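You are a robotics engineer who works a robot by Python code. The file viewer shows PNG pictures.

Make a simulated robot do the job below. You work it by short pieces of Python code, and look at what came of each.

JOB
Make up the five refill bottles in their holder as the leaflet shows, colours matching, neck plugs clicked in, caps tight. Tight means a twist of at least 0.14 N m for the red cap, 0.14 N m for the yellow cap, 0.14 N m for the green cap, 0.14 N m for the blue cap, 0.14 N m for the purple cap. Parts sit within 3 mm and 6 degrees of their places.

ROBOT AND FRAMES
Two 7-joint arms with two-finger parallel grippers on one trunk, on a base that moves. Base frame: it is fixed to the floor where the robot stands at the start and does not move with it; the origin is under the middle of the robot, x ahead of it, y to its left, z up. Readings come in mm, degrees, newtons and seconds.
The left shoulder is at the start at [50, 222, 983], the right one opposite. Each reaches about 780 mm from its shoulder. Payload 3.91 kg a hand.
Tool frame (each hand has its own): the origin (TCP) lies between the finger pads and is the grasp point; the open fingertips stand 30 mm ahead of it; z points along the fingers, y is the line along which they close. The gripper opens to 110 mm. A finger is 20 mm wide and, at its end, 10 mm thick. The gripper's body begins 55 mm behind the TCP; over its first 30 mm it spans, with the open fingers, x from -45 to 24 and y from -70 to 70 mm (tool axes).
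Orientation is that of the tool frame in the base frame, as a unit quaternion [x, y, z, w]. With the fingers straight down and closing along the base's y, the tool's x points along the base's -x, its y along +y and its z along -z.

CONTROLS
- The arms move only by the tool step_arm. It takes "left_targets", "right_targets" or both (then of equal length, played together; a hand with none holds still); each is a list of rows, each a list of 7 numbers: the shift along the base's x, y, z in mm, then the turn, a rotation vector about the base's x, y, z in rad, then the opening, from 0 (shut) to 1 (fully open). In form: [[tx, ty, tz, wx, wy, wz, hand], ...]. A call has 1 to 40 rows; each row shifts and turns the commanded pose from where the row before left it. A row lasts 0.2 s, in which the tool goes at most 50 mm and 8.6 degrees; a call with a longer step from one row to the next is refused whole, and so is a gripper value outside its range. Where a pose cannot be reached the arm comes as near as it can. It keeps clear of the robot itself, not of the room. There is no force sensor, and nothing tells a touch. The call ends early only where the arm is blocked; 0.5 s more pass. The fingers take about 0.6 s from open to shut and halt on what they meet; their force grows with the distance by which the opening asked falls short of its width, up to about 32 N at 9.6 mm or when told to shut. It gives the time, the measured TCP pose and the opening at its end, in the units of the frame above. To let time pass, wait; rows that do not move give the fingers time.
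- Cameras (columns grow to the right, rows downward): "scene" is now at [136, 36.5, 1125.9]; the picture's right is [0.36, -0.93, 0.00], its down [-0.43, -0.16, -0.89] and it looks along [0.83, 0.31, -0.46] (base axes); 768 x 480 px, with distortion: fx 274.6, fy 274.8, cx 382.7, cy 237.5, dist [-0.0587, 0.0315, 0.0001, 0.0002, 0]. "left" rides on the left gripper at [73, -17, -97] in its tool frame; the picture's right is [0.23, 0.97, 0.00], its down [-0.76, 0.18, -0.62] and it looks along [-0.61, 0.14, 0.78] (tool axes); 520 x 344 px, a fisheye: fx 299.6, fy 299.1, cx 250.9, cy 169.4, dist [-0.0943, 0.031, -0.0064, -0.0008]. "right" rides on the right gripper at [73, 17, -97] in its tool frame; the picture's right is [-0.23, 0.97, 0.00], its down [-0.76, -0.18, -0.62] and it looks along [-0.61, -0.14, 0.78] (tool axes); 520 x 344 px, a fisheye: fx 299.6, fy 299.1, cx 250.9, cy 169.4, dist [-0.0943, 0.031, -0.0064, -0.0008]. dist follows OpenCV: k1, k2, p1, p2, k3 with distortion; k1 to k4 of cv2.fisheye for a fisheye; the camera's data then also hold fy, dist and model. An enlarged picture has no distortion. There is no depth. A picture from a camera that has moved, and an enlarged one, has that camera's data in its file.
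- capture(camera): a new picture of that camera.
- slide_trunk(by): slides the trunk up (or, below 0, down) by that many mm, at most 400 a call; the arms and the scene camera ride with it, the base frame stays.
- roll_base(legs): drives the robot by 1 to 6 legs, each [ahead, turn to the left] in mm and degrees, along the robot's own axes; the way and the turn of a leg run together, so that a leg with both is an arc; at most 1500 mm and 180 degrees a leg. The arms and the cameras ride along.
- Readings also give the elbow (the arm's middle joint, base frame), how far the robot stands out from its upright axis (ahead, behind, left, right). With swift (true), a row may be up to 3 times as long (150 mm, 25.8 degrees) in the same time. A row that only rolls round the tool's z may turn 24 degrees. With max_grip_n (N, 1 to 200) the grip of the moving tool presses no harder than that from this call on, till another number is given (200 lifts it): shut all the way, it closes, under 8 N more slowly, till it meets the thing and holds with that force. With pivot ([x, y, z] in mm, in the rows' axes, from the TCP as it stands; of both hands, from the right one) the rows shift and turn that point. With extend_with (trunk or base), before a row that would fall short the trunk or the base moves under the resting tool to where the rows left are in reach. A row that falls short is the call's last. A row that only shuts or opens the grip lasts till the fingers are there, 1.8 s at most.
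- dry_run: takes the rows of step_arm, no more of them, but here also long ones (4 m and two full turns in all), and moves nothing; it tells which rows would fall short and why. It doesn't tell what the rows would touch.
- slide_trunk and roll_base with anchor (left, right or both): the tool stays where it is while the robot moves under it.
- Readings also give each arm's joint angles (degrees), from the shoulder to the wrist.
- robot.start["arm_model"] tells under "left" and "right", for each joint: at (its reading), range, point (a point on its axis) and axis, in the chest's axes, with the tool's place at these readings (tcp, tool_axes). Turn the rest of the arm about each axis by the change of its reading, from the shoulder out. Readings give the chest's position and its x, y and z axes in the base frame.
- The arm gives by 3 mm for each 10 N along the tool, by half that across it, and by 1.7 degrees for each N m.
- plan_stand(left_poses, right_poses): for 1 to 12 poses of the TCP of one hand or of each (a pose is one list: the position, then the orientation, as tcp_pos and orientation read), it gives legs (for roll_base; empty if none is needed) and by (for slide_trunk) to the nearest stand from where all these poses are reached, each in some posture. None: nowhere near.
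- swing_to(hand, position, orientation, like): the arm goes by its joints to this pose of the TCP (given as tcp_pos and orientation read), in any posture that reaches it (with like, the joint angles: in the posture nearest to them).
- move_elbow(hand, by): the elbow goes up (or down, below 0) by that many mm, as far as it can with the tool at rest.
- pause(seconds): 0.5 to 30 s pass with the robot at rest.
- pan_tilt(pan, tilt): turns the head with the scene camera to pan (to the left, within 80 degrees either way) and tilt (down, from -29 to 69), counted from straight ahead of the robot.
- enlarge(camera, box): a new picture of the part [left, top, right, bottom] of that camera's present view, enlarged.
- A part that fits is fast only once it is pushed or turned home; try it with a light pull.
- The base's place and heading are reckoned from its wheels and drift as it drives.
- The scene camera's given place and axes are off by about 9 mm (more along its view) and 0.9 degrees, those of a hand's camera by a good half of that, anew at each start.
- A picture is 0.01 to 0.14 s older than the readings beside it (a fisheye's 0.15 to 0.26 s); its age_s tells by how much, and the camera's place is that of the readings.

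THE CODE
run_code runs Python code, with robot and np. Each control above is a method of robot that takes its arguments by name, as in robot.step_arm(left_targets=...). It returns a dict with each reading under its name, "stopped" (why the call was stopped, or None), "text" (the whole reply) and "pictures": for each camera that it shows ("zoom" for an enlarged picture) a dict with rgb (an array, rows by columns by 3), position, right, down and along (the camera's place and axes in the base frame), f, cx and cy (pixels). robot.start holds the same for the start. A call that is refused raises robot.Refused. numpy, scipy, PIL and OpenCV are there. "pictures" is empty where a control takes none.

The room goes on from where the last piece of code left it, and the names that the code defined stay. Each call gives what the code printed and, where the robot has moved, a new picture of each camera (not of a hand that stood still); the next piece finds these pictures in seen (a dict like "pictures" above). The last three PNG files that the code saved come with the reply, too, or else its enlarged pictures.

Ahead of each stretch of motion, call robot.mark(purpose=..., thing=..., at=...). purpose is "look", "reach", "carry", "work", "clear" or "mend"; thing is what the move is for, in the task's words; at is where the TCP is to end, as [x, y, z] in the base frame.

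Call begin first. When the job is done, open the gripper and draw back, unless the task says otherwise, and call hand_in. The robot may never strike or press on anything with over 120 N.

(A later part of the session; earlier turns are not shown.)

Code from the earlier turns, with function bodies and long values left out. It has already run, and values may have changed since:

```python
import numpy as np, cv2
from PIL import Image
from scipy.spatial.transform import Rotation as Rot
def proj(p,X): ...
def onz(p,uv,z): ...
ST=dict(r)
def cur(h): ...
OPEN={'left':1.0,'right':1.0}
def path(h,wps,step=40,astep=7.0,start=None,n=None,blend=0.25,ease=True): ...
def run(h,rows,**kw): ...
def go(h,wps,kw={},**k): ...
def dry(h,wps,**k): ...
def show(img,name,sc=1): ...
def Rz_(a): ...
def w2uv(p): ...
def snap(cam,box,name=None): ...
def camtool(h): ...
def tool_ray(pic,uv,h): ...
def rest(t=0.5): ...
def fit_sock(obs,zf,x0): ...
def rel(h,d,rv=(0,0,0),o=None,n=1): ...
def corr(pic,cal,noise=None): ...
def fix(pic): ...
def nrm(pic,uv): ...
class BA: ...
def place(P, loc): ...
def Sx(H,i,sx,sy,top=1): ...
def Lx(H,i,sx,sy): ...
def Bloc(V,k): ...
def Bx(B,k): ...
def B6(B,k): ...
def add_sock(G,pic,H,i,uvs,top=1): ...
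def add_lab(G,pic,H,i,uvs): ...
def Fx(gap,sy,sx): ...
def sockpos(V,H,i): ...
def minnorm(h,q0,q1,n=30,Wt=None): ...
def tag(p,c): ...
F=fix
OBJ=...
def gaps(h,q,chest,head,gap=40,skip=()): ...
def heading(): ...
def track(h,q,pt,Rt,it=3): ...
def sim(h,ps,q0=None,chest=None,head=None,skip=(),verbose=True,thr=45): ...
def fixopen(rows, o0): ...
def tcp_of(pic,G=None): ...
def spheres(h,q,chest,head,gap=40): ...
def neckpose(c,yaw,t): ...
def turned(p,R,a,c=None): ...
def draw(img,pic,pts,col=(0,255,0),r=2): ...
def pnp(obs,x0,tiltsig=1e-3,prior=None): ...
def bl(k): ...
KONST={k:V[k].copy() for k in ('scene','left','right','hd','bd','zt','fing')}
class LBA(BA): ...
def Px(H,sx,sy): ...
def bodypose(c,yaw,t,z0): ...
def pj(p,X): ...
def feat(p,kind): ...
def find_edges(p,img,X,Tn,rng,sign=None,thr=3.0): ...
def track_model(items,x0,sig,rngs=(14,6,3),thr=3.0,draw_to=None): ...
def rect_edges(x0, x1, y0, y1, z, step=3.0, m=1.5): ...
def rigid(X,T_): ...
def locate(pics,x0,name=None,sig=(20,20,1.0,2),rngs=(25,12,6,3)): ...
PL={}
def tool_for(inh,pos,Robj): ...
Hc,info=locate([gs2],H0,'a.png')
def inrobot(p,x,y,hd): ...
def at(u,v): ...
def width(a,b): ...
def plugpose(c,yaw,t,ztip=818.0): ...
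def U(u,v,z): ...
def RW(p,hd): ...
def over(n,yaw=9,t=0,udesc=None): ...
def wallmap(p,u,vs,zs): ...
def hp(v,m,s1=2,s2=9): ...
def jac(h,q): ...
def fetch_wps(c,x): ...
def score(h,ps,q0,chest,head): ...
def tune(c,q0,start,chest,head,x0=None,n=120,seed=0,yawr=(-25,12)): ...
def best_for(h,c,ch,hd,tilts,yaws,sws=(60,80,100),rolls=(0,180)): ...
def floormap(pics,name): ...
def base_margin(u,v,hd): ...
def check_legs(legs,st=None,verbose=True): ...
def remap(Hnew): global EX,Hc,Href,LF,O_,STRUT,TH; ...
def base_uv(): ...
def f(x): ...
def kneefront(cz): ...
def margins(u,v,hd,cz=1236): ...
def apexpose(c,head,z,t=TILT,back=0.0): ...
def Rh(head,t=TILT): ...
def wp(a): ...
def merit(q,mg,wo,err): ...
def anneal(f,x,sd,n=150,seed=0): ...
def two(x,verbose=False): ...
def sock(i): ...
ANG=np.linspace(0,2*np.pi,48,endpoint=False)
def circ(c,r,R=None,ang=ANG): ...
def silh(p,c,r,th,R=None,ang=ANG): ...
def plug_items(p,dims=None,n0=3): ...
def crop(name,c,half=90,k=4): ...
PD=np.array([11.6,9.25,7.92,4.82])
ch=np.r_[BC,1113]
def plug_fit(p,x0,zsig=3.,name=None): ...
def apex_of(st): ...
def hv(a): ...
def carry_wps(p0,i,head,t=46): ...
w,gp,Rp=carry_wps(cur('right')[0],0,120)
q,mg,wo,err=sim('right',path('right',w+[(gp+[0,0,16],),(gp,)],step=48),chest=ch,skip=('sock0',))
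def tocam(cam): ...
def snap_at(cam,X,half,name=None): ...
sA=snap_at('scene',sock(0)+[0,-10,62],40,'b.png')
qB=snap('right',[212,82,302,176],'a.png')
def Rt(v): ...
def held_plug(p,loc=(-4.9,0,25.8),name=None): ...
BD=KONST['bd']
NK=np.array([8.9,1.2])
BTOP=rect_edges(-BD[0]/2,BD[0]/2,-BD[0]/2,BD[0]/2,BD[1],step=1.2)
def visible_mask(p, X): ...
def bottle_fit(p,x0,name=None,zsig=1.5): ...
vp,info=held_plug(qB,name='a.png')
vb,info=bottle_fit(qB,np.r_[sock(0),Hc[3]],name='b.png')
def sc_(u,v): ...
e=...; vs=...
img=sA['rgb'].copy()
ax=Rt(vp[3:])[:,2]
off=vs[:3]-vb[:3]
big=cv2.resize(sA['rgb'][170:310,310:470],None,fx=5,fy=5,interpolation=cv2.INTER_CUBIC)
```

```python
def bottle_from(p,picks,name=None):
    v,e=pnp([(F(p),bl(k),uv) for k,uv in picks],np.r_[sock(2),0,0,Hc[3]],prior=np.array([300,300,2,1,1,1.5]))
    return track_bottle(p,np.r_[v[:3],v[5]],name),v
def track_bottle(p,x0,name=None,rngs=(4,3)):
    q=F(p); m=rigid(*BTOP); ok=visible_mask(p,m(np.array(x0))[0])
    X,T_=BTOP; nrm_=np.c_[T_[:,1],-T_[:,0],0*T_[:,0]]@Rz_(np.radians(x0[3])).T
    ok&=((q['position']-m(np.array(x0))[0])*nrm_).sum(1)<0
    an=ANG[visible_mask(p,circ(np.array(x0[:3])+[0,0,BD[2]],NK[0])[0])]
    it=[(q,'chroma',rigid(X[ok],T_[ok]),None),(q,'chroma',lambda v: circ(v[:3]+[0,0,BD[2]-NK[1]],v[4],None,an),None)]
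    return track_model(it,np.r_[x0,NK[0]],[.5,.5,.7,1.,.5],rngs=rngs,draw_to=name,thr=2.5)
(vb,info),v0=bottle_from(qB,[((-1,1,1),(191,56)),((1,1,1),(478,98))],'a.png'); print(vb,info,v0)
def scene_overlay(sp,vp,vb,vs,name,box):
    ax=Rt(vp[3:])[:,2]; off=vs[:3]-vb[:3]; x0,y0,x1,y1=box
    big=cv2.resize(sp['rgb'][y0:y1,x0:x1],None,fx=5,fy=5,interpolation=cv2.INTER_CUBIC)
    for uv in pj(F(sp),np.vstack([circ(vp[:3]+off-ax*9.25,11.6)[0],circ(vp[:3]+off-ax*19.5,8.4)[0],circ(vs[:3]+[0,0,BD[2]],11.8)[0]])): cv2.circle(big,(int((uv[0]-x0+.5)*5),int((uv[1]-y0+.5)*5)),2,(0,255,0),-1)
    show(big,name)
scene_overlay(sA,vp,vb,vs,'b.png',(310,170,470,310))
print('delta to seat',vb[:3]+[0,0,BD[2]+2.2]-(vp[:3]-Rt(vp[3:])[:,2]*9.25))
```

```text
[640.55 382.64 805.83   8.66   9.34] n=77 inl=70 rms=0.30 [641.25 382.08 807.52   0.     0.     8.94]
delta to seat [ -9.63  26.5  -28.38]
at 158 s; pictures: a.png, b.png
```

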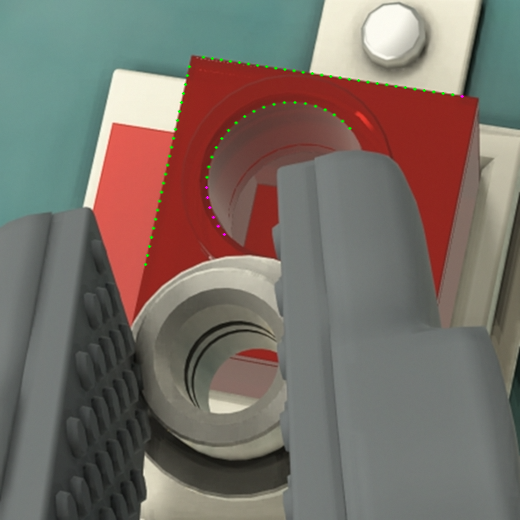

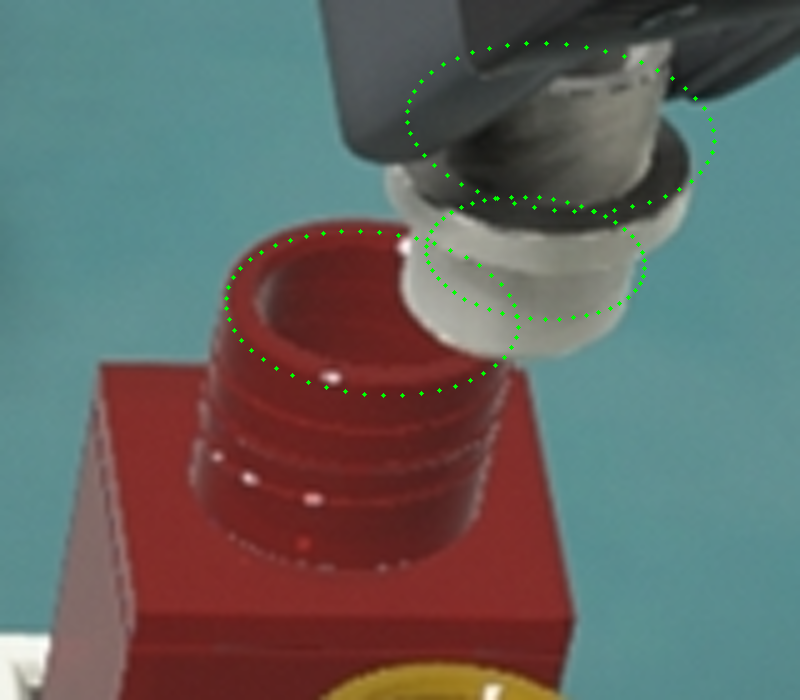

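```python
ANG2=np.linspace(0,2*np.pi,96,endpoint=False)
def arc_facing(q,c,lo,hi,ang=ANG2):
    d=q['position']-c; a0=np.arctan2(d[1],d[0]); da=np.degrees(np.abs((ang-a0+np.pi)%(2*np.pi)-np.pi)); return ang[(da>=lo)&(da<=hi)]
STEM=np.array([8.6,20.0]); NECK=np.array([60.6,9.2,11.7])
def joint_plug(ph,ps_,vb0,vp0,off0,name=None,free=False,rngs=(7,4,3),neck_scene=True):
    """v: bottle xyz,yaw | plug xyz,tilts | hand-frame offset | stem r, stem z, neck h, neck r_in ; all in the scene camera's frame"""
    qh,qs=F(ph),F(ps_); st=tcp_of(ph); yv=st[1].apply([0,1,0])
    def angs(r):
        y=r*(np.cos(ANG2)*yv[0]+np.sin(ANG2)*yv[1]); return ANG2[(y>-7.2)&(y<3.8)]
    a0,a1,a2=angs(11.6),angs(7.9),angs(4.8); a0=np.intersect1d(a0,arc_facing(qh,vp0[:3]+off0,80,180))
    Bh=lambda v: np.r_[v[:3]+v[9:12],v[3]]; Ph=lambda v: v[4:7]+v[9:12]; ax=lambda v: Rt(v[7:9])[:,2]; RR=lambda v: Rt(v[7:9])
    x0=np.r_[vb0[:4],vp0[:5],off0,STEM,NECK[:2]]
    X,T_=BTOP; m=rigid(X,T_); P0=m(Bh(x0))[0]; nr=np.c_[T_[:,1],-T_[:,0],0*T_[:,0]]@Rz_(np.radians(x0[3])).T
    ok=visible_mask(ph,P0)&(((qh['position']-P0)*nr).sum(1)<0); mh=rigid(X[ok],T_[ok])
    an=ANG[visible_mask(ph,circ(Bh(x0)[:3]+[0,0,NECK[0]],NECK[1])[0])]
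    oks=np.abs(X[:,0])>BD[0]/2-0.1; oks|=(np.abs(X[:,0])>13.5); ms=rigid(X[oks][::2],T_[oks][::2])
    f1,f2=arc_facing(qs,x0[4:7],0,75),arc_facing(qs,x0[4:7],0,80); n1=arc_facing(qs,x0[:3],0,60)
    it=[(qh,'chroma',lambda v: silh(qh,Ph(v)-ax(v)*PD[1],PD[0]-.08,2.0,RR(v),a0),None),
        (qh,'lum',lambda v: circ(Ph(v),PD[2],RR(v),a1),None),
        (qh,'lum',lambda v: circ(Ph(v)-ax(v)*1.2,PD[3],RR(v),a2),None),
        (qh,'chroma',lambda v: mh(Bh(v)),None),
        (qs,'chroma',lambda v: ms(v[:4]),None),
        (qs,'lum',lambda v: circ(v[4:7]-ax(v)*PD[1],PD[0]-.1,RR(v),f1),1),
        (qs,'chroma',lambda v: circ(v[4:7]-ax(v)*v[13],v[12],RR(v),f2),None)]
    if len(an)>3: it.append((qh,'chroma',lambda v: circ(Bh(v)[:3]+[0,0,v[14]-1.0],v[15],None,an),None))
    fs=[.5,1,.7,.4] if free else [.02]*4
    v,info=track_model(it,x0,np.r_[2,2,.3,1.,3,3,3,2,2,3,3,3,fs],rngs=rngs,draw_to=name,thr=2.5)
    return v,info
def to_seat(v): return v[:3]+[0,0,v[14]+2.2]-(v[4:7]-Rt(v[7:9])[:,2]*PD[1])
off=np.array([641.3,382,807.8])-vs[:3]
vj,info=joint_plug(qB,sA,np.r_[vs[:3],vs[5]],np.r_[vp[:3]-off,0,0],off,'a.png',free=True); print(vj,info,'to seat',to_seat(vj))
im=np.array(Image.open('a.png')); show(im[170:310,520+310:520+470],'b.png',5); show(im[:,:520],'a.png')
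```

```text
[638.22 381.16 806.15   8.66 646.83 355.41 903.52  -0.56  -0.83   3.34   0.46   2.91   8.24  20.91  61.17   8.96] n=311 inl=295 rms=0.39 to seat [ -8.74  25.85 -24.75]
at 158 s; pictures: b.png, a.png
```

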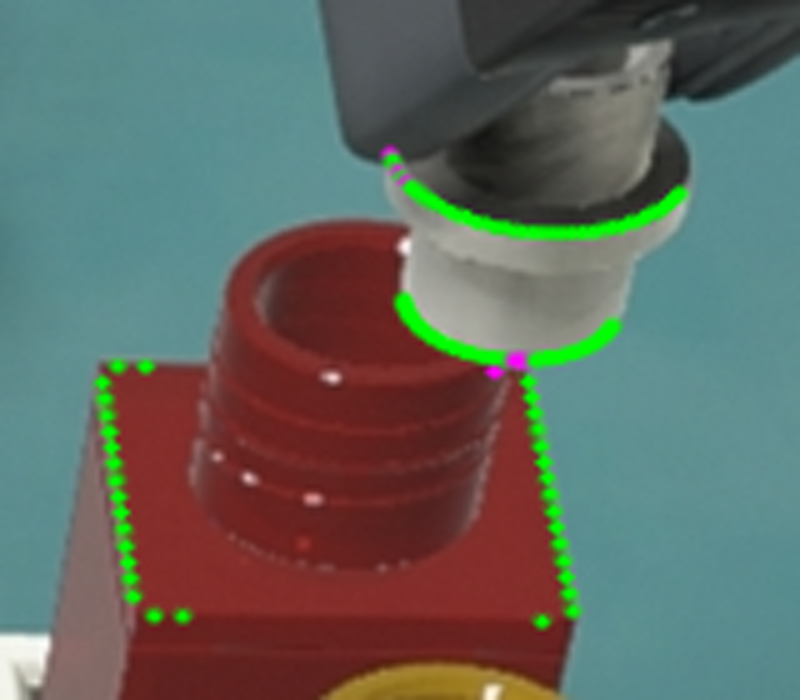

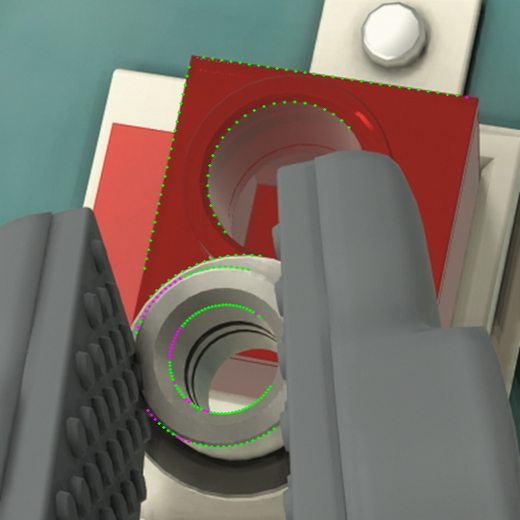

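```python
STEM=vj[12:14].copy(); NECK[:2]=vj[14:16]
def hover_rows(v,above=3.0):
    d=to_seat(v); dz=(v[2]+NECK[0]+above)-(v[6]-STEM[1]); d=np.r_[d[:2],dz]
    return rel('right',d*[.6,.6,.35])+rel('right',d*[.4,.4,.4])+rel('right',d*[0,0,.25]),d
rows,d=hover_rows(vj); r=run('right',rows); rest()
qC=snap('right',[200,88,300,188]); sC=snap_at('scene',sock(0)+[0,-10,62],40)
vp0=np.r_[vj[4:7]+d,vj[7:9]]; st=tcp_of(qC); loc=tcp_of(qB)[1].inv().apply(vj[4:7]+vj[9:12]-tcp_of(qB)[0]); print(loc)
off=st[0]+st[1].apply(loc)-vp0[:3]
vk,info=joint_plug(qC,sC,vj[:4],vp0,off,'a.png',rngs=(9,5,3)); print(vk,info,'to seat',to_seat(vk))
im=np.array(Image.open('a.png')); show(im[160:300,520+300:520+460],'b.png',5); show(im[:,:520],'a.png')
```

```text
right [647.3, 368.3, 914.1] [0.46, 0.798, 0.195, -0.338] gap 14.5 q [78.6, 22.6, -80.1, 50.7, -109.6, 42.2, 11.1] elb [874.5, 10.4, 1061.4]
t 159.0 chest [616.8, -367.5, 1114.7] stopped None
[-3.64  0.14 23.69]
[638.12 381.69 806.1    8.91 637.32 381.59 891.25  -0.59  -0.62   1.97   0.85   1.68   8.24  20.91  61.17   8.96] n=227 inl=209 rms=0.41 to seat [  0.7    0.2  -12.54]
at 160 s; pictures: scene, right, b.png, a.png
```

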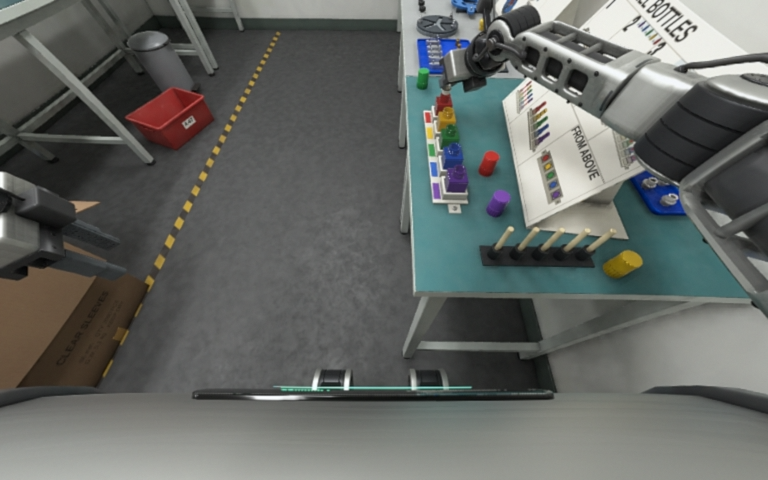

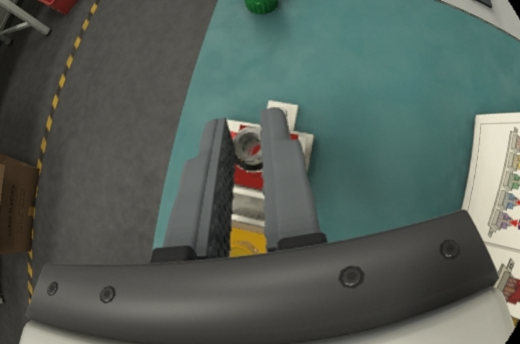

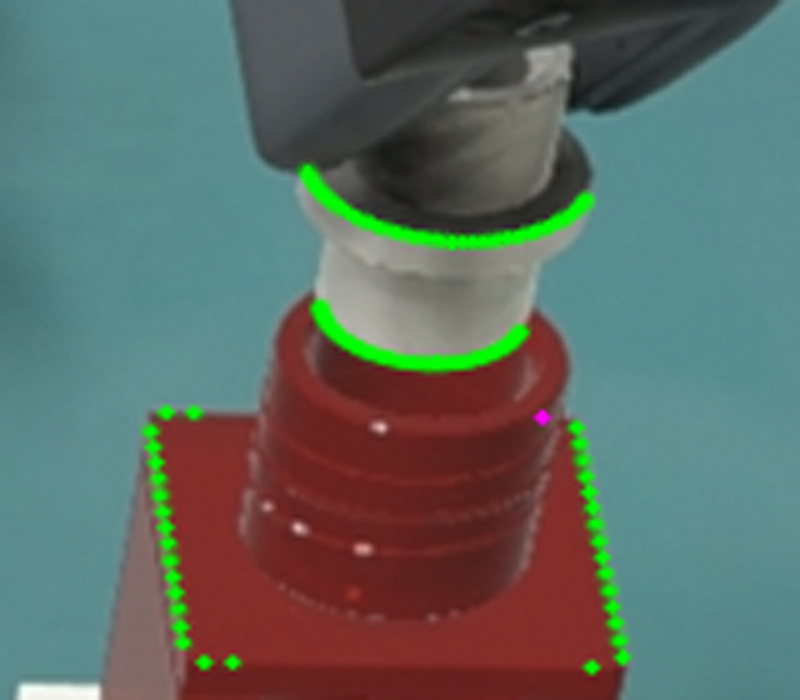

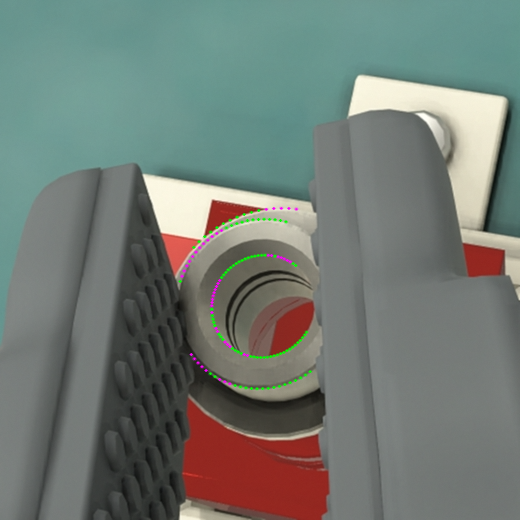

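```python
Bh=np.r_[vk[:3]+vk[9:12],vk[3]]
for k,uv in [((-1,1,1),(211,200)),((1,1,1),(504,250))]:
    X=place(Bh,bl(k)); print(onz(F(qC),uv,X[2])-X)
robot.mark(purpose='work',thing='neck plug',at=list(map(float,cur('right')[0]+to_seat(vk))))
d=to_seat(vk)
r=run('right',rel('right',(d[0],d[1],-2))+rel('right',(0,0,d[2]+2),n=3)); rest()
qD=snap('right',[200,88,300,188],'a.png'); sD=snap_at('scene',sock(0)+[0,-10,62],40); show(sD['rgb'][160:300,300:460],'b.png',5)
```

```text
[0.17 0.09 0.  ]
[ 0.1 -0.   0. ]
right [649.3, 368.2, 902.3] [0.46, 0.798, 0.196, -0.338] gap 14.5 q [77.4, 22.2, -80.0, 49.5, -109.3, 40.8, 10.0] elb [874.9, 10.0, 1057.5]
t 160.6 chest [616.7, -367.7, 1114.8] stopped None
at 161 s; pictures: scene, right, a.png, b.png
```

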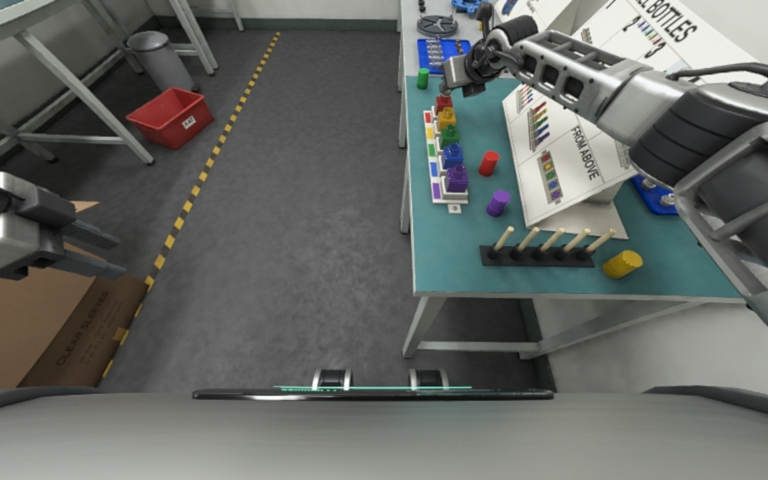

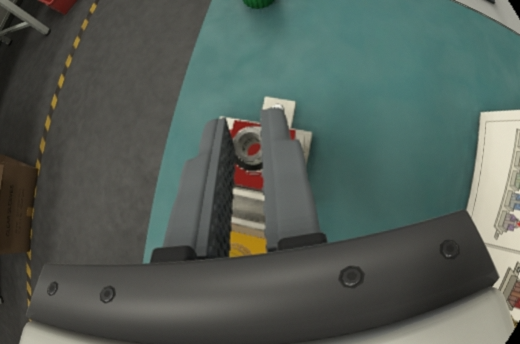

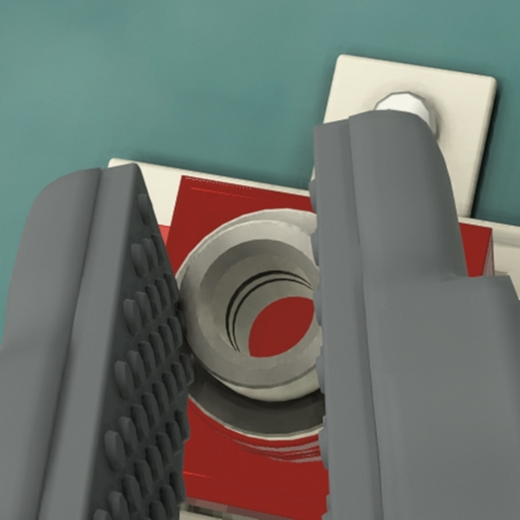

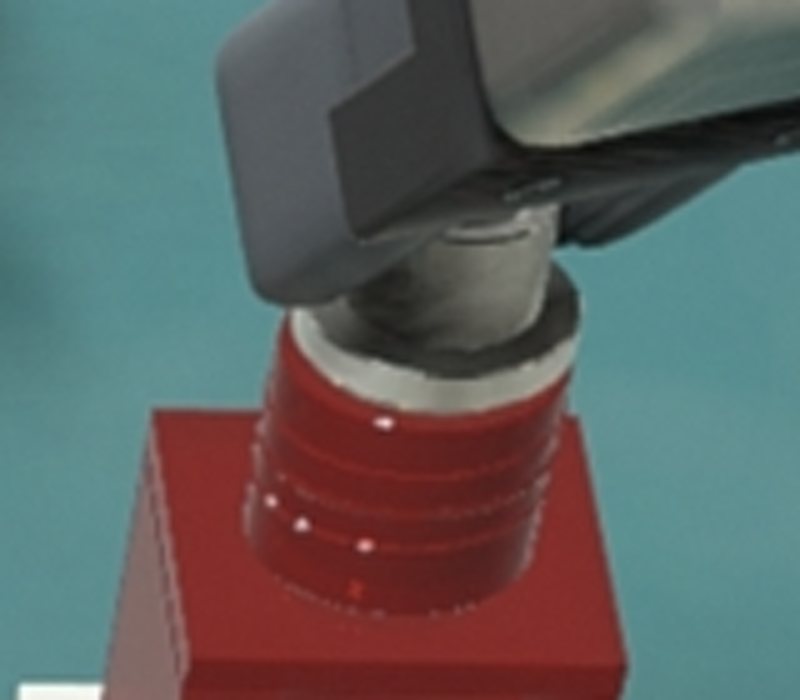

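```python
hd3=hv(120); PRESS=hd3*1.8+[0,0,-5.8]
r=run('right',rel('right',PRESS,n=3)+rel('right',(0,0,0))); rest()
qE=snap('right',[200,88,300,188],'a.png'); sE=snap_at('scene',sock(0)+[0,-10,62],40); show(sE['rgb'][160:300,300:460],'b.png',5)
```

```text
right [648.7, 369.9, 900.6] [0.46, 0.797, 0.194, -0.34] gap 14.5 q [77.2, 21.8, -79.8, 48.6, -109.0, 40.5, 9.4] elb [869.5, 8.8, 1052.0]
t 162.1 chest [617.2, -368.6, 1114.6] stopped None
at 163 s; pictures: scene, a.png, b.png
```

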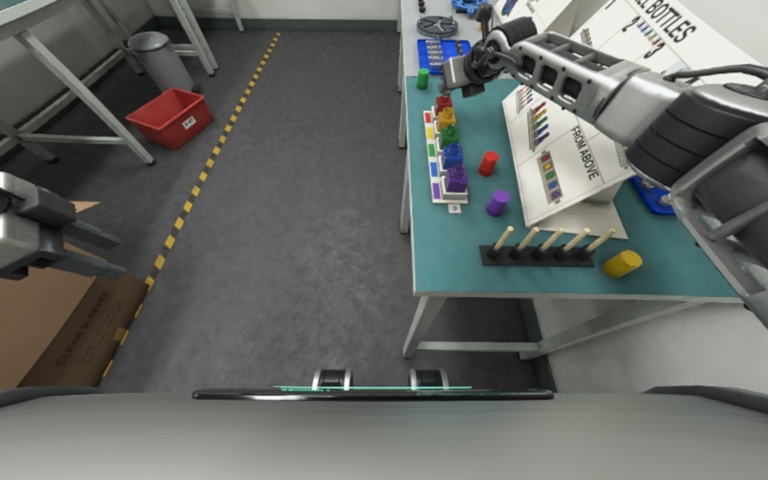

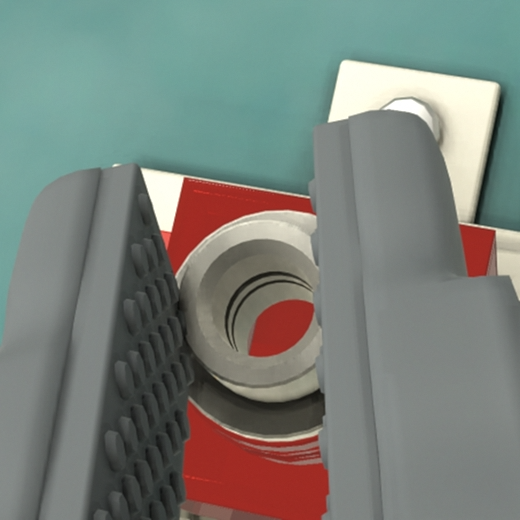

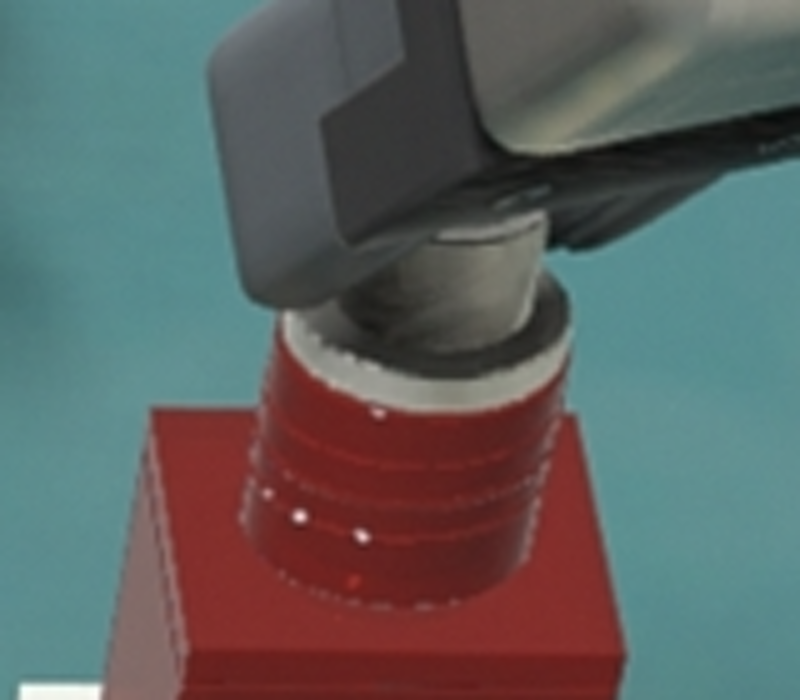

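```python
r=run('right',rel('right',-PRESS,n=2)+rel('right',(0,0,3.5))); rest()
qF=snap('right',[200,88,300,188],'a.png'); sF_=snap_at('scene',sock(0)+[0,-10,62],40); show(sF_['rgb'][160:300,300:460],'b.png',5)
```

```text
right [649.5, 369.8, 903.5] [0.461, 0.798, 0.193, -0.337] gap 14.4 q [77.7, 22.2, -79.9, 49.5, -109.2, 41.2, 10.1] elb [869.0, 10.2, 1057.1]
t 163.6 chest [616.6, -366.7, 1113.8] stopped None
at 164 s; pictures: scene, right, a.png, b.png
```

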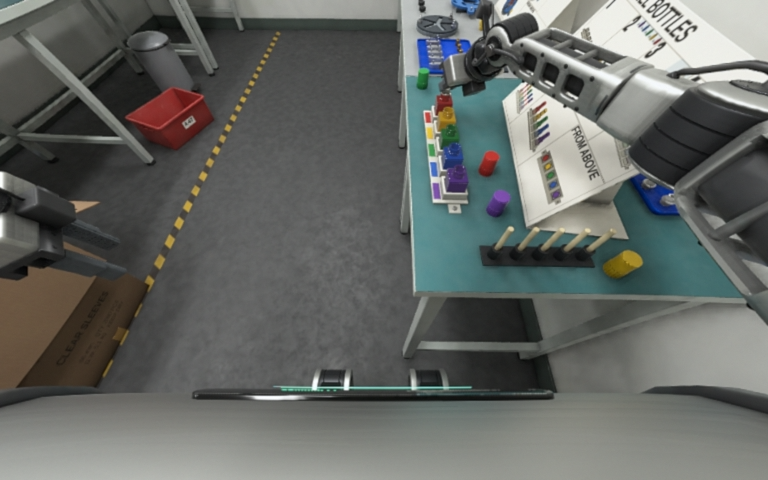

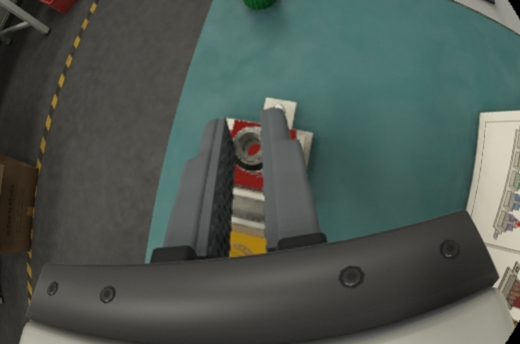

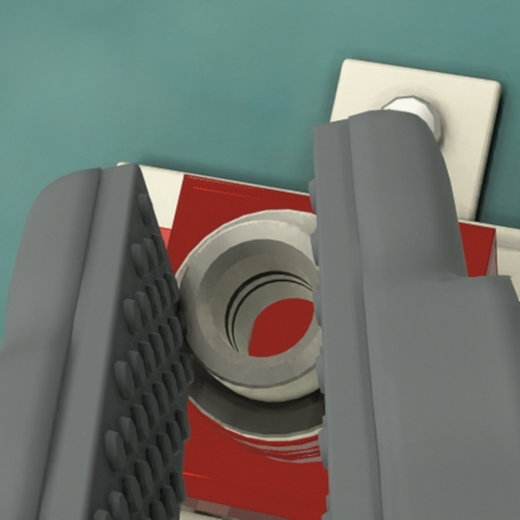

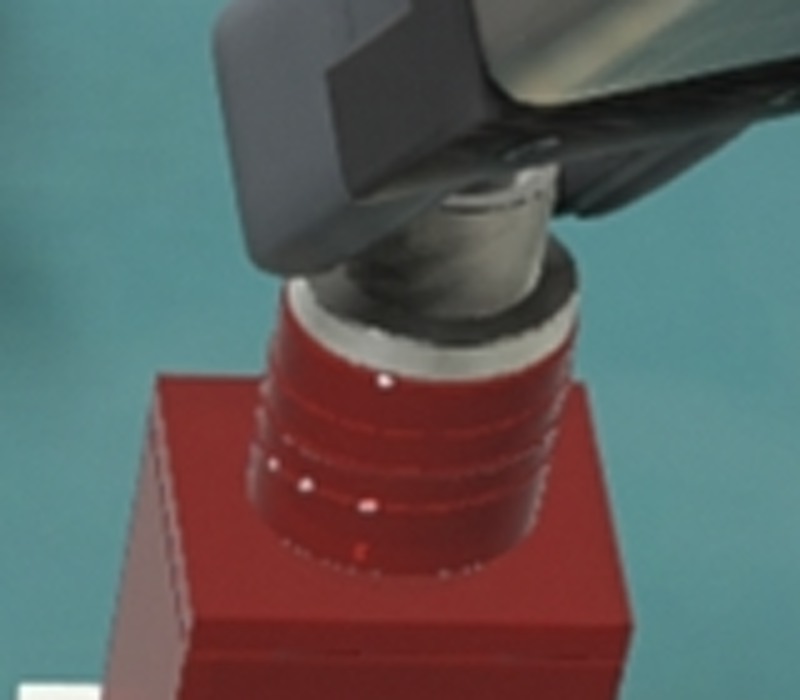

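```python
OBJ['sock0'][3]=880
r=run('right',rel('right',(0,0,-3.3))+rel('right',(0,0,0),o=0.33))
def fetch_wps(n,head_p,head_s,t=46,up=28):
    p0=cur('right')[0]; ug,vg=w2uv(p0); pg,Rg=apexpose(PL[n],head_p,818.0,t); u,v=w2uv(pg); vm=(v-70)*.6+vg*.4-25; dh=head_s-head_p
    return [(p0-hv(head_s)*12+[0,0,30],),(U(150,vm*.4+vg*.6-25,1030),Rh(head_p+dh*.8,t)),(U(335,vm,1122),Rh(head_p+dh*.4,t)),(U(480,v-70,1122),Rg),(U(min(u,522),v-45,990),),(pg+[0,-2,up],)],pg,Rg
w,pg,Rg=fetch_wps(4,76,120)
q,mg,wo,err=sim('right',path('right',w+[(pg,)],step=48),chest=ch,skip=('sock0',)); dry('right',w+[(pg,)])
```

```text
right [647.9, 370.6, 901.1] [0.462, 0.797, 0.193, -0.337] gap 36.4 q [77.4, 21.8, -79.8, 48.6, -108.9, 40.9, 9.4] elb [872.5, 9.2, 1052.8]
t 164.7 chest [616.7, -366.7, 1114.0] stopped None
rows 19 end q [  72.   72.  -92.   72. -124.   31.   47.] swiv 77 margins [ 71.  46.  55.  48.  40.  38. 125.] err 0.0 {'leaf': (26, 2), 'wall': (35, 18), 'sock1': (35, 0)}
every row is in reach
at 165 s; pictures: scene, right
```

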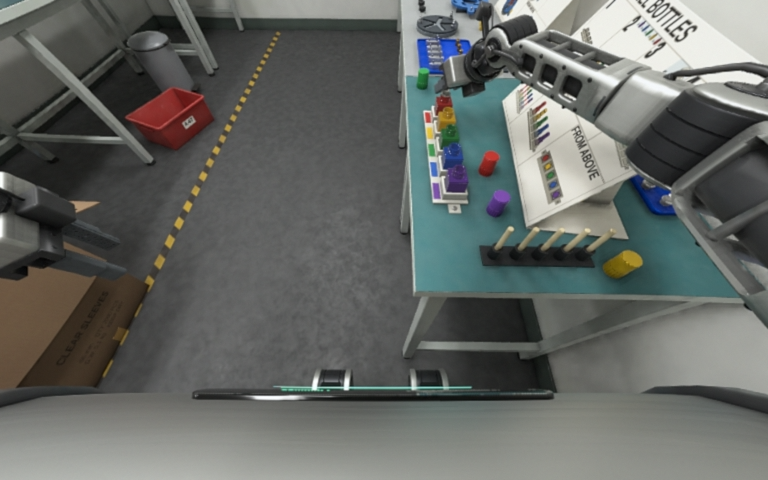

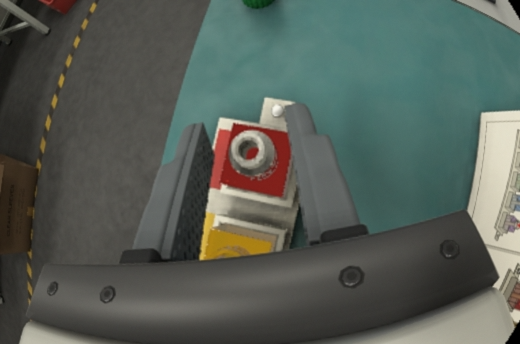

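```python
def find_plug(n,name='a.png'):
    p=snap_at('right',PL[n],52); q=F(p); a=p['rgb'].astype(float)
    m=((a[...,2]<a[...,0]*1.25)&(a[...,1]<a[...,0]*1.2)&(a.mean(2)>70)).astype(float)
    D=np.linalg.norm(PL[n]-q['position']); r_=11.6/D*p['f']
    yy,xx=np.mgrid[-int(r_*1.25):int(r_*1.25)+1,-int(r_*1.25):int(r_*1.25)+1]; rr=np.hypot(xx,yy)
    K=((rr<r_*.97)&(rr>r_*.6))*1.0; K/=K.sum(); K2=((rr>r_*1.05)&(rr<r_*1.25))*1.0; K-=K2/K2.sum()
    sc_=cv2.filter2D(m,-1,K); c=pj(q,PL[n]-[0,0,9.25])[0]; Y,X=np.mgrid[:m.shape[0],:m.shape[1]]; sc_[np.hypot(X-c[0],Y-c[1])>r_*1.3]=-9
    y,x=np.unravel_index(np.argmax(sc_),sc_.shape)
    x0=onz(q,(x,y),PL[n][2]-10)+[0,0,10]
    v,info=track_model(plug_items(p,PD),x0,[8,8,2.],rngs=(9,5,3),draw_to=name); print('plug',n,v,info,'expected',PL[n],'score',round(sc_.max(),2))
    return v,p
robot.mark(purpose='reach',thing='neck plug',at=list(map(float,pg)))
r=go('right',w,step=48); rest()
v,pp=find_plug(4)
```

```text
right [1090.6, 272.3, 874.4] [0.726, 0.568, 0.306, -0.24] gap 36.4 q [73.8, 74.0, -89.9, 74.4, -121.2, 34.7, 43.8] elb [1087.0, -135.4, 1088.3]
t 168.9 chest [616.7, -366.6, 1114.1] stopped None
plug 4 [1093.31  289.36  826.62] n=140 inl=134 rms=0.30 expected [1090.91  288.76  825.86] score 0.85
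at 169 s; pictures: scene, right, a.png
```

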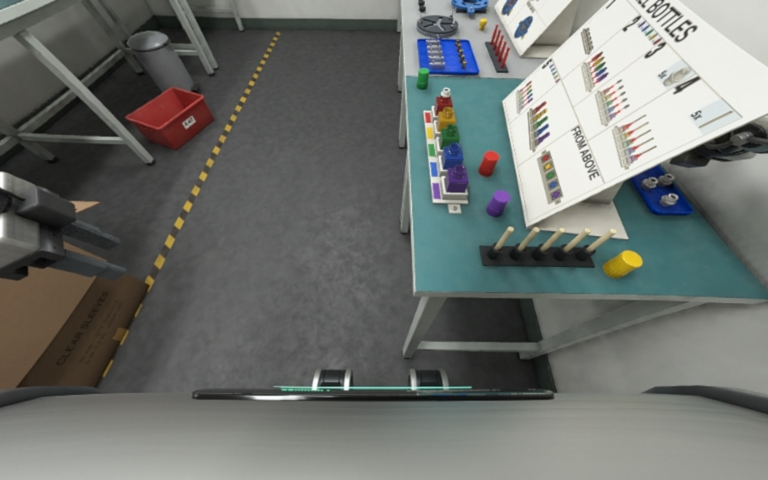

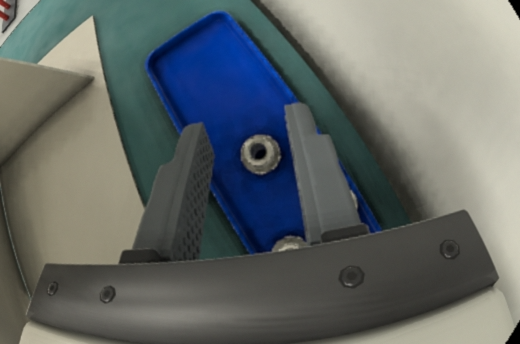

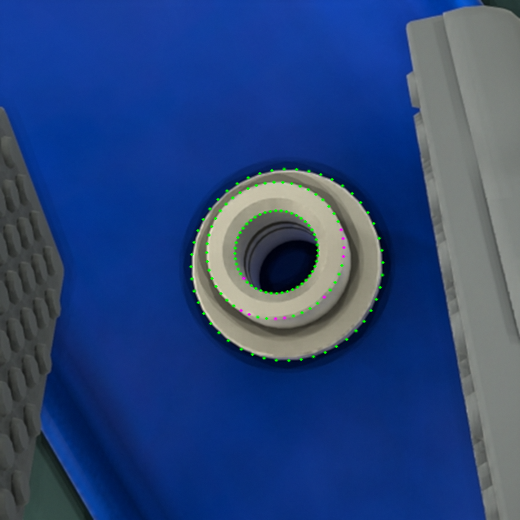

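```python
def grab_plug(n,v,pp,head):
    st=tcp_of(pp); d=v+[0,0,-7.5]-apex_of(st)
    r=run('right',rel('right',d*[.8,.8,.45])+rel('right',d*[.2,.2,.38])+rel('right',d*[0,0,.17])); rest()
    PL[n]=v.copy(); v2,p2=find_plug(n,'b.png'); st=tcp_of(p2); e=v2+[0,0,-7.5]-apex_of(st); print('left to correct',e)
    if np.linalg.norm(e)>4: print('NOT CLOSING'); return None
    rows=rel('right',e) if np.abs(e).max()>1.0 else []
    r=run('right',rows+rel('right',(0,0,0),o=0.0))
    return r
r=grab_plug(4,v,pp,76)
if r and 13<r['right_finger_gap']<16.5:
    OPEN['right']=0.14; p0=cur('right')[0]
    def carry_wps(p0,i,head_p,head,t=46):
        u,v=w2uv(p0); gp,Rp=apexpose(sock(i),head,871,t); ug,vg=w2uv(gp); dh=head-head_p
        hov=gp-hv(head)*24+[0,0,23]; vm=(v-70)*.6+vg*.4-25
        return [(p0+[0,-2,30],),(U(min(u,522),v-45,990),),(U(480,v-70,1132),),(U(335,vm,1135),Rh(head_p+dh*.4,t)),(U(150,vm*.4+vg*.6-25,1030),Rh(head_p+dh*.8,t)),(hov,Rp)],gp,Rp
    w,gp,Rp=carry_wps(p0,1,76,122)
    q,mg,wo,err=sim('right',path('right',w+[(gp+[0,0,16],),(gp,)],step=48),chest=ch,skip=('sock1',)); OPEN['right']=0.0
    dry('right',w+[(gp,)])
```

```text
right [1090.1, 273.2, 846.8] [0.725, 0.568, 0.306, -0.24] gap 36.4 q [70.4, 71.9, -90.4, 71.6, -123.2, 31.1, 46.4] elb [1083.5, -130.3, 1078.0]
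t 170.4 chest [616.7, -366.6, 1114.1] stopped None
plug 4 [1093.69  290.67  825.42] n=142 inl=128 rms=0.45 expected [1093.31  289.36  826.62] score 0.78
left to correct [ 0.83  0.61 -0.6 ]
right [1090.1, 273.2, 846.9] [0.725, 0.568, 0.306, -0.24] gap 14.7 q [70.4, 71.9, -90.4, 71.6, -123.2, 31.1, 46.3] elb [1083.5, -130.3, 1078.0]
t 171.5 chest [616.7, -366.6, 1114.1] stopped None
rows 20 end q [  76.   35.  -84.   75. -120.   43.   27.] swiv 96 margins [ 71.  58.  57.  40.  42.  36. 127.] err 0.0 {'leaf': (19, 19), 'wall': (32, 0), 'sock0': (27, 19), 'sock2': (28, 19)}
every row is in reach
at 172 s; pictures: scene, right, b.png
```

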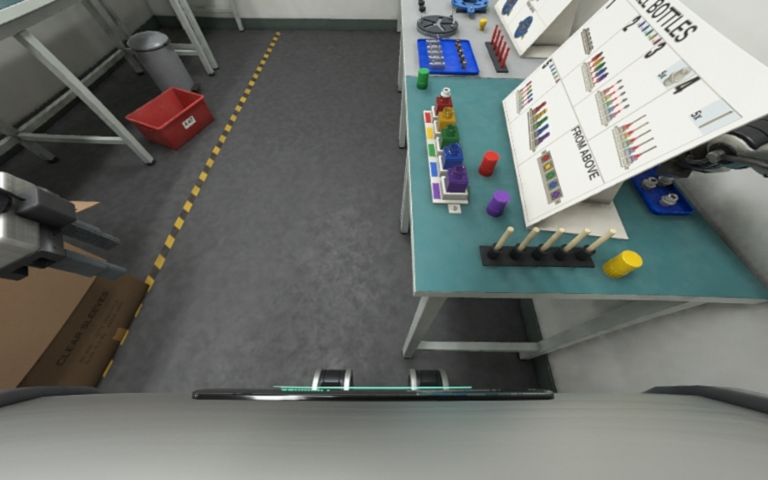

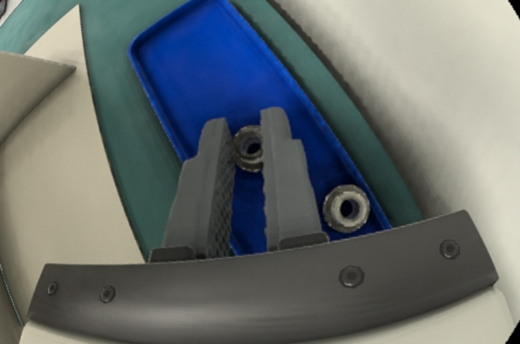

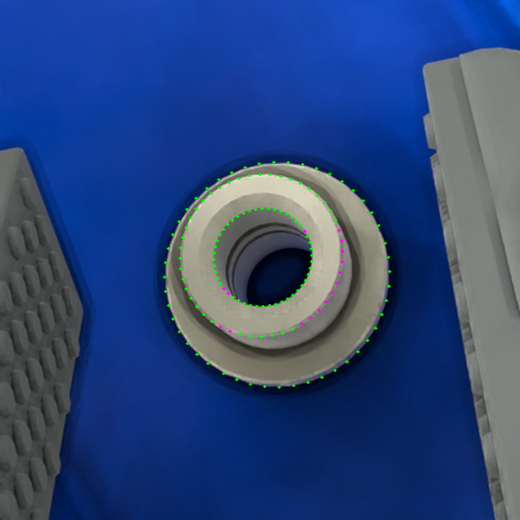

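```python
def carry_plug(i,head_p,heads):
    p0=cur('right')[0]; OPEN['right']=0.14; best=None
    for head in heads:
        w,gp,Rp=carry_wps(p0,i,head_p,head)
        q,mg,wo,err=sim('right',path('right',w+[(gp+[0,0,16],),(gp,)],step=48),chest=ch,skip=('sock%d'%i,))
        if wo['leaf'][0]>=25 and mg.min()>8: best=(head,w,gp); break
    OPEN['right']=0.0
    assert best, 'no clear path'
    head,w,gp=best
    robot.mark(purpose='carry',thing='neck plug',at=list(map(float,gp)))
    go('right',w,step=48); rest(); return head
LOC=np.array([-4.2,0.1,24.6])
def look_plug(i,vb=None,name='a.png',hand_bottle_range=(16,8,4,3)):
    ph=snap('right',[207,76,307,178]); ps_=snap_at('scene',sock(i)+[0,-8,62],42)
    return ph,ps_
head=carry_plug(1,76,(116,110,104)); print(head)
ph,ps_=look_plug(1); show(ph['rgb'],'a.png'); show(ps_['rgb'],'b.png')
```

```text
rows 20 end q [  77.   34.  -84.   77. -127.   46.   39.] swiv 95 margins [ 71.  57.  57.  39.  37.  36. 125.] err 0.0 {'leaf': (21, 19), 'wall': (32, 0), 'sock0': (28, 19), 'sock2': (29, 19)}
rows 20 end q [  77.   32.  -85.   77. -133.   50.   48.] swiv 95 margins [ 71.  55.  57.  39.  31.  34. 119.] err 0.0 {'leaf': (24, 18), 'wall': (32, 0), 'sock0': (30, 19), 'sock2': (30, 19)}
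rows 20 end q [  77.   30.  -86.   77. -137.   55.   57.] swiv 95 margins [ 71.  53.  57.  39.  27.  33. 112.] err 0.0 {'leaf': (25, 18), 'wall': (32, 0), 'sock0': (31, 19), 'sock2': (31, 19)}
right [651.7, 283.4, 921.0] [0.565, 0.725, 0.243, -0.31] gap 14.6 q [80.0, 33.8, -87.1, 85.8, -137.3, 58.4, 60.3] elb [931.1, -3.2, 1072.1]
t 175.8 chest [616.8, -366.6, 1113.9] stopped None
104
at 176 s; pictures: scene, right, a.png, b.png
```

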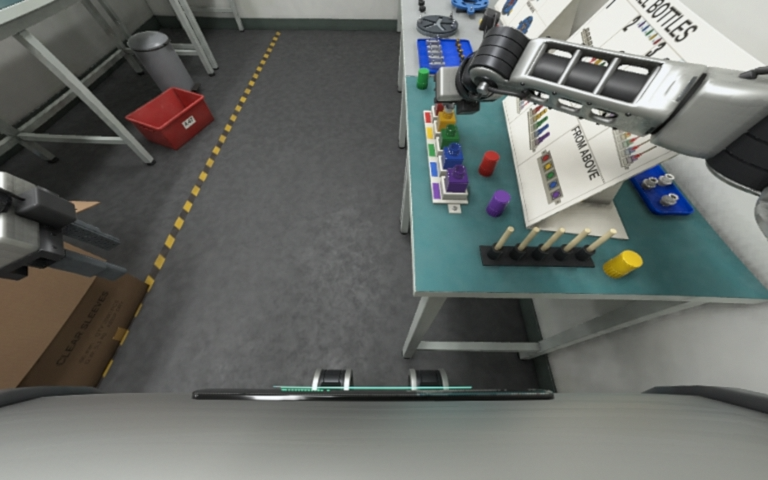

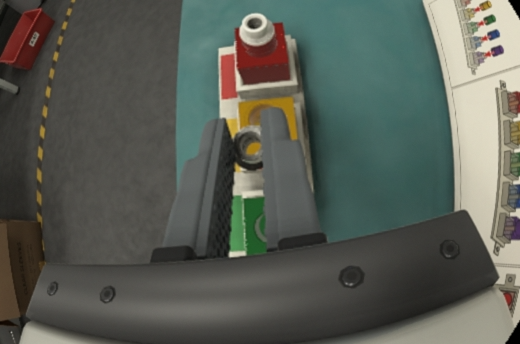

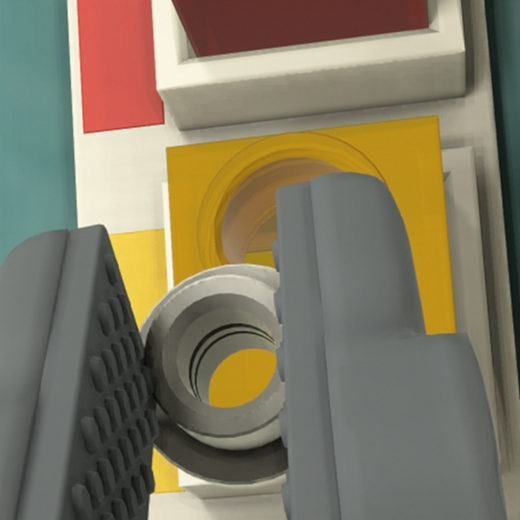

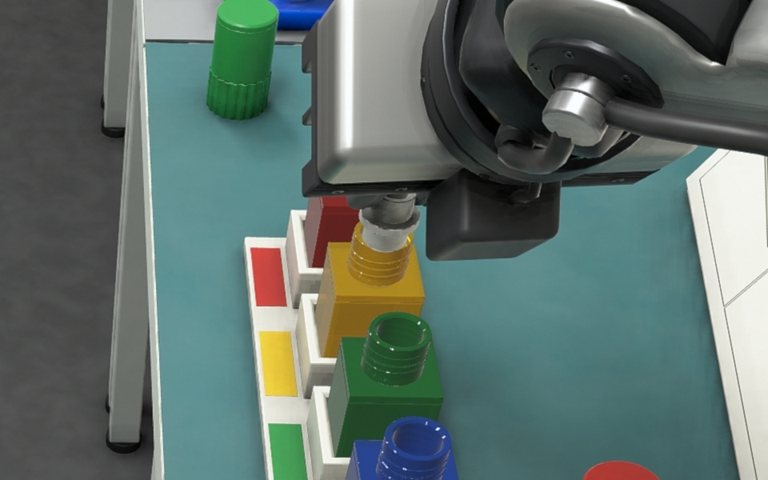

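```python
import inspect
print(sock(1),Hc)
x0=np.r_[sock(1),0,0,Hc[3]]
for k in [(-1,1,1),(1,1,1),(1,-1,1),(-1,-1,1)]:
    X=x0[:3]+Rz_(np.radians(x0[5]))@bl(k); print(k,pj(F(ps_),X),pj(F(ph),X))
```

```text
[646.61 318.45 806.2 ] [656.07 257.39 806.2    8.81]
(-1, 1, 1) [[325.09 243.98]] [[141.68 171.22]]
(1, 1, 1) [[411.   245.16]] [[409.33 139.48]]
(1, -1, 1) [[421.42 298.32]] [[431.86 408.9 ]]
(-1, -1, 1) [[332.83 297.07]] [[156.7  433.72]]
at 176 s; pictures: none, as the robot has not moved
```

```python
obs=[(F(ps_),bl(k),uv) for k,uv in zip([(-1,1,1),(1,1,1),(1,-1,1),(-1,-1,1)],[(328,242),(418,244),(424,297),(332,295)])]
vs,e=pnp(obs,x0,prior=np.array([5,5,.2,1,1,1.])); print(vs,e)
obs=[(F(ph),bl(k),uv) for k,uv in zip([(-1,1,1),(1,1,1)],[(166,147),(439,116)])]
vbh,e=pnp(obs,x0,prior=np.array([5,5,1.5,1,1,1.])); print(vbh,e)
off=vbh[:3]-vs[:3]; vp,info=held_plug(ph,loc=(-4.2,0.1,24.6)); print(vp,info,off)
vj,info=joint_plug(ph,ps_,np.r_[vs[:3],vs[5]],np.r_[vp[:3]-off,0,0],off,'a.png'); print(vj,info,to_seat(vj))
```

```text
[647.73 319.56 806.32   0.    -0.     6.67] 1.12
[650.01 321.35 807.43   0.     0.     8.5 ] 0.16
[648.69 299.01 900.13   1.1   -0.06] n=127 inl=109 rms=0.52 [2.28 1.79 1.12]
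[647.86 319.76 806.34   8.76 646.66 297.52 899.03   0.15   0.68   2.24   1.35   1.98   8.24  20.91  61.16   8.94] n=305 inl=295 rms=0.35 [  1.31  22.22 -20.07]
at 176 s; pictures: a.png
```

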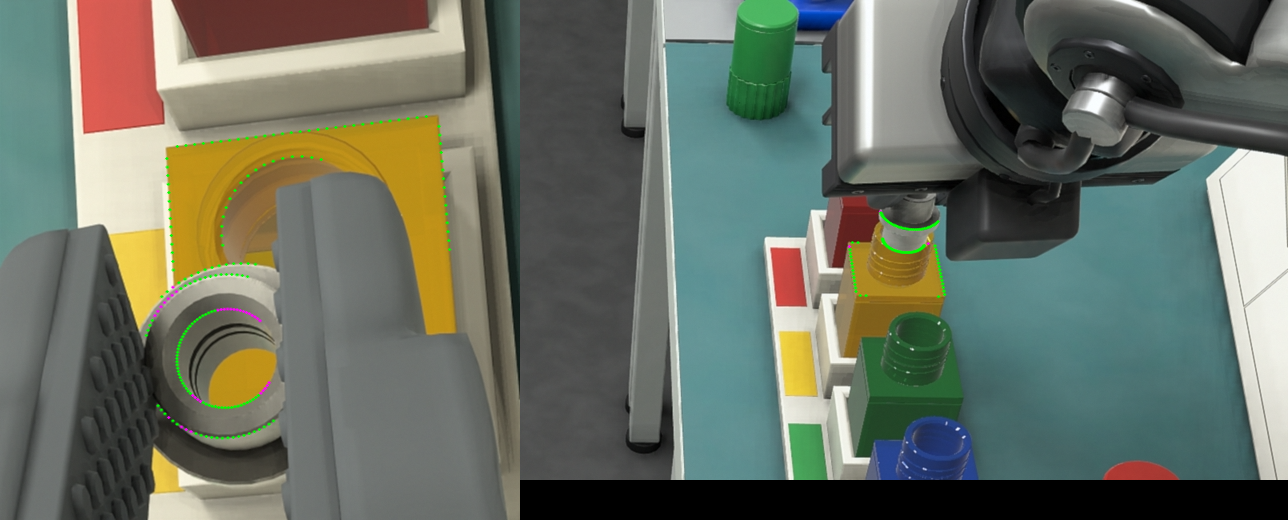

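```python
rows,d=hover_rows(vj); print(d)
st0=tcp_of(ph); loc=st0[1].inv().apply(vj[4:7]+vj[9:12]-st0[0]); print(loc)
robot.mark(purpose='carry',thing='neck plug',at=list(map(float,cur('right')[0]+to_seat(vj))))
run('right',rows); rest()
ph,ps_=look_plug(1)
st=tcp_of(ph); vp0=vj[4:7]+d; off=st[0]+st[1].apply(loc)-vp0
vk,info=joint_plug(ph,ps_,vj[:4],np.r_[vp0,vj[7:9]],off,'a.png'); print(vk,info,to_seat(vk))
```

```text
[ 1.31 22.22 -7.61]
[-3.79  0.12 24.7 ]
right [656.4, 304.6, 913.2] [0.565, 0.725, 0.243, -0.31] gap 14.6 q [79.5, 31.8, -86.8, 79.4, -135.9, 55.1, 56.8] elb [923.6, 0.0, 1068.7]
t 177.1 chest [616.7, -366.6, 1113.9] stopped None
[647.8  319.93 806.35   8.89 649.56 319.86 891.09   0.19   0.79   2.25   0.45   2.6    8.24  20.91  61.17   8.96] n=221 inl=213 rms=0.40 [ -1.63   0.04 -12.13]
at 178 s; pictures: scene, right, a.png
```

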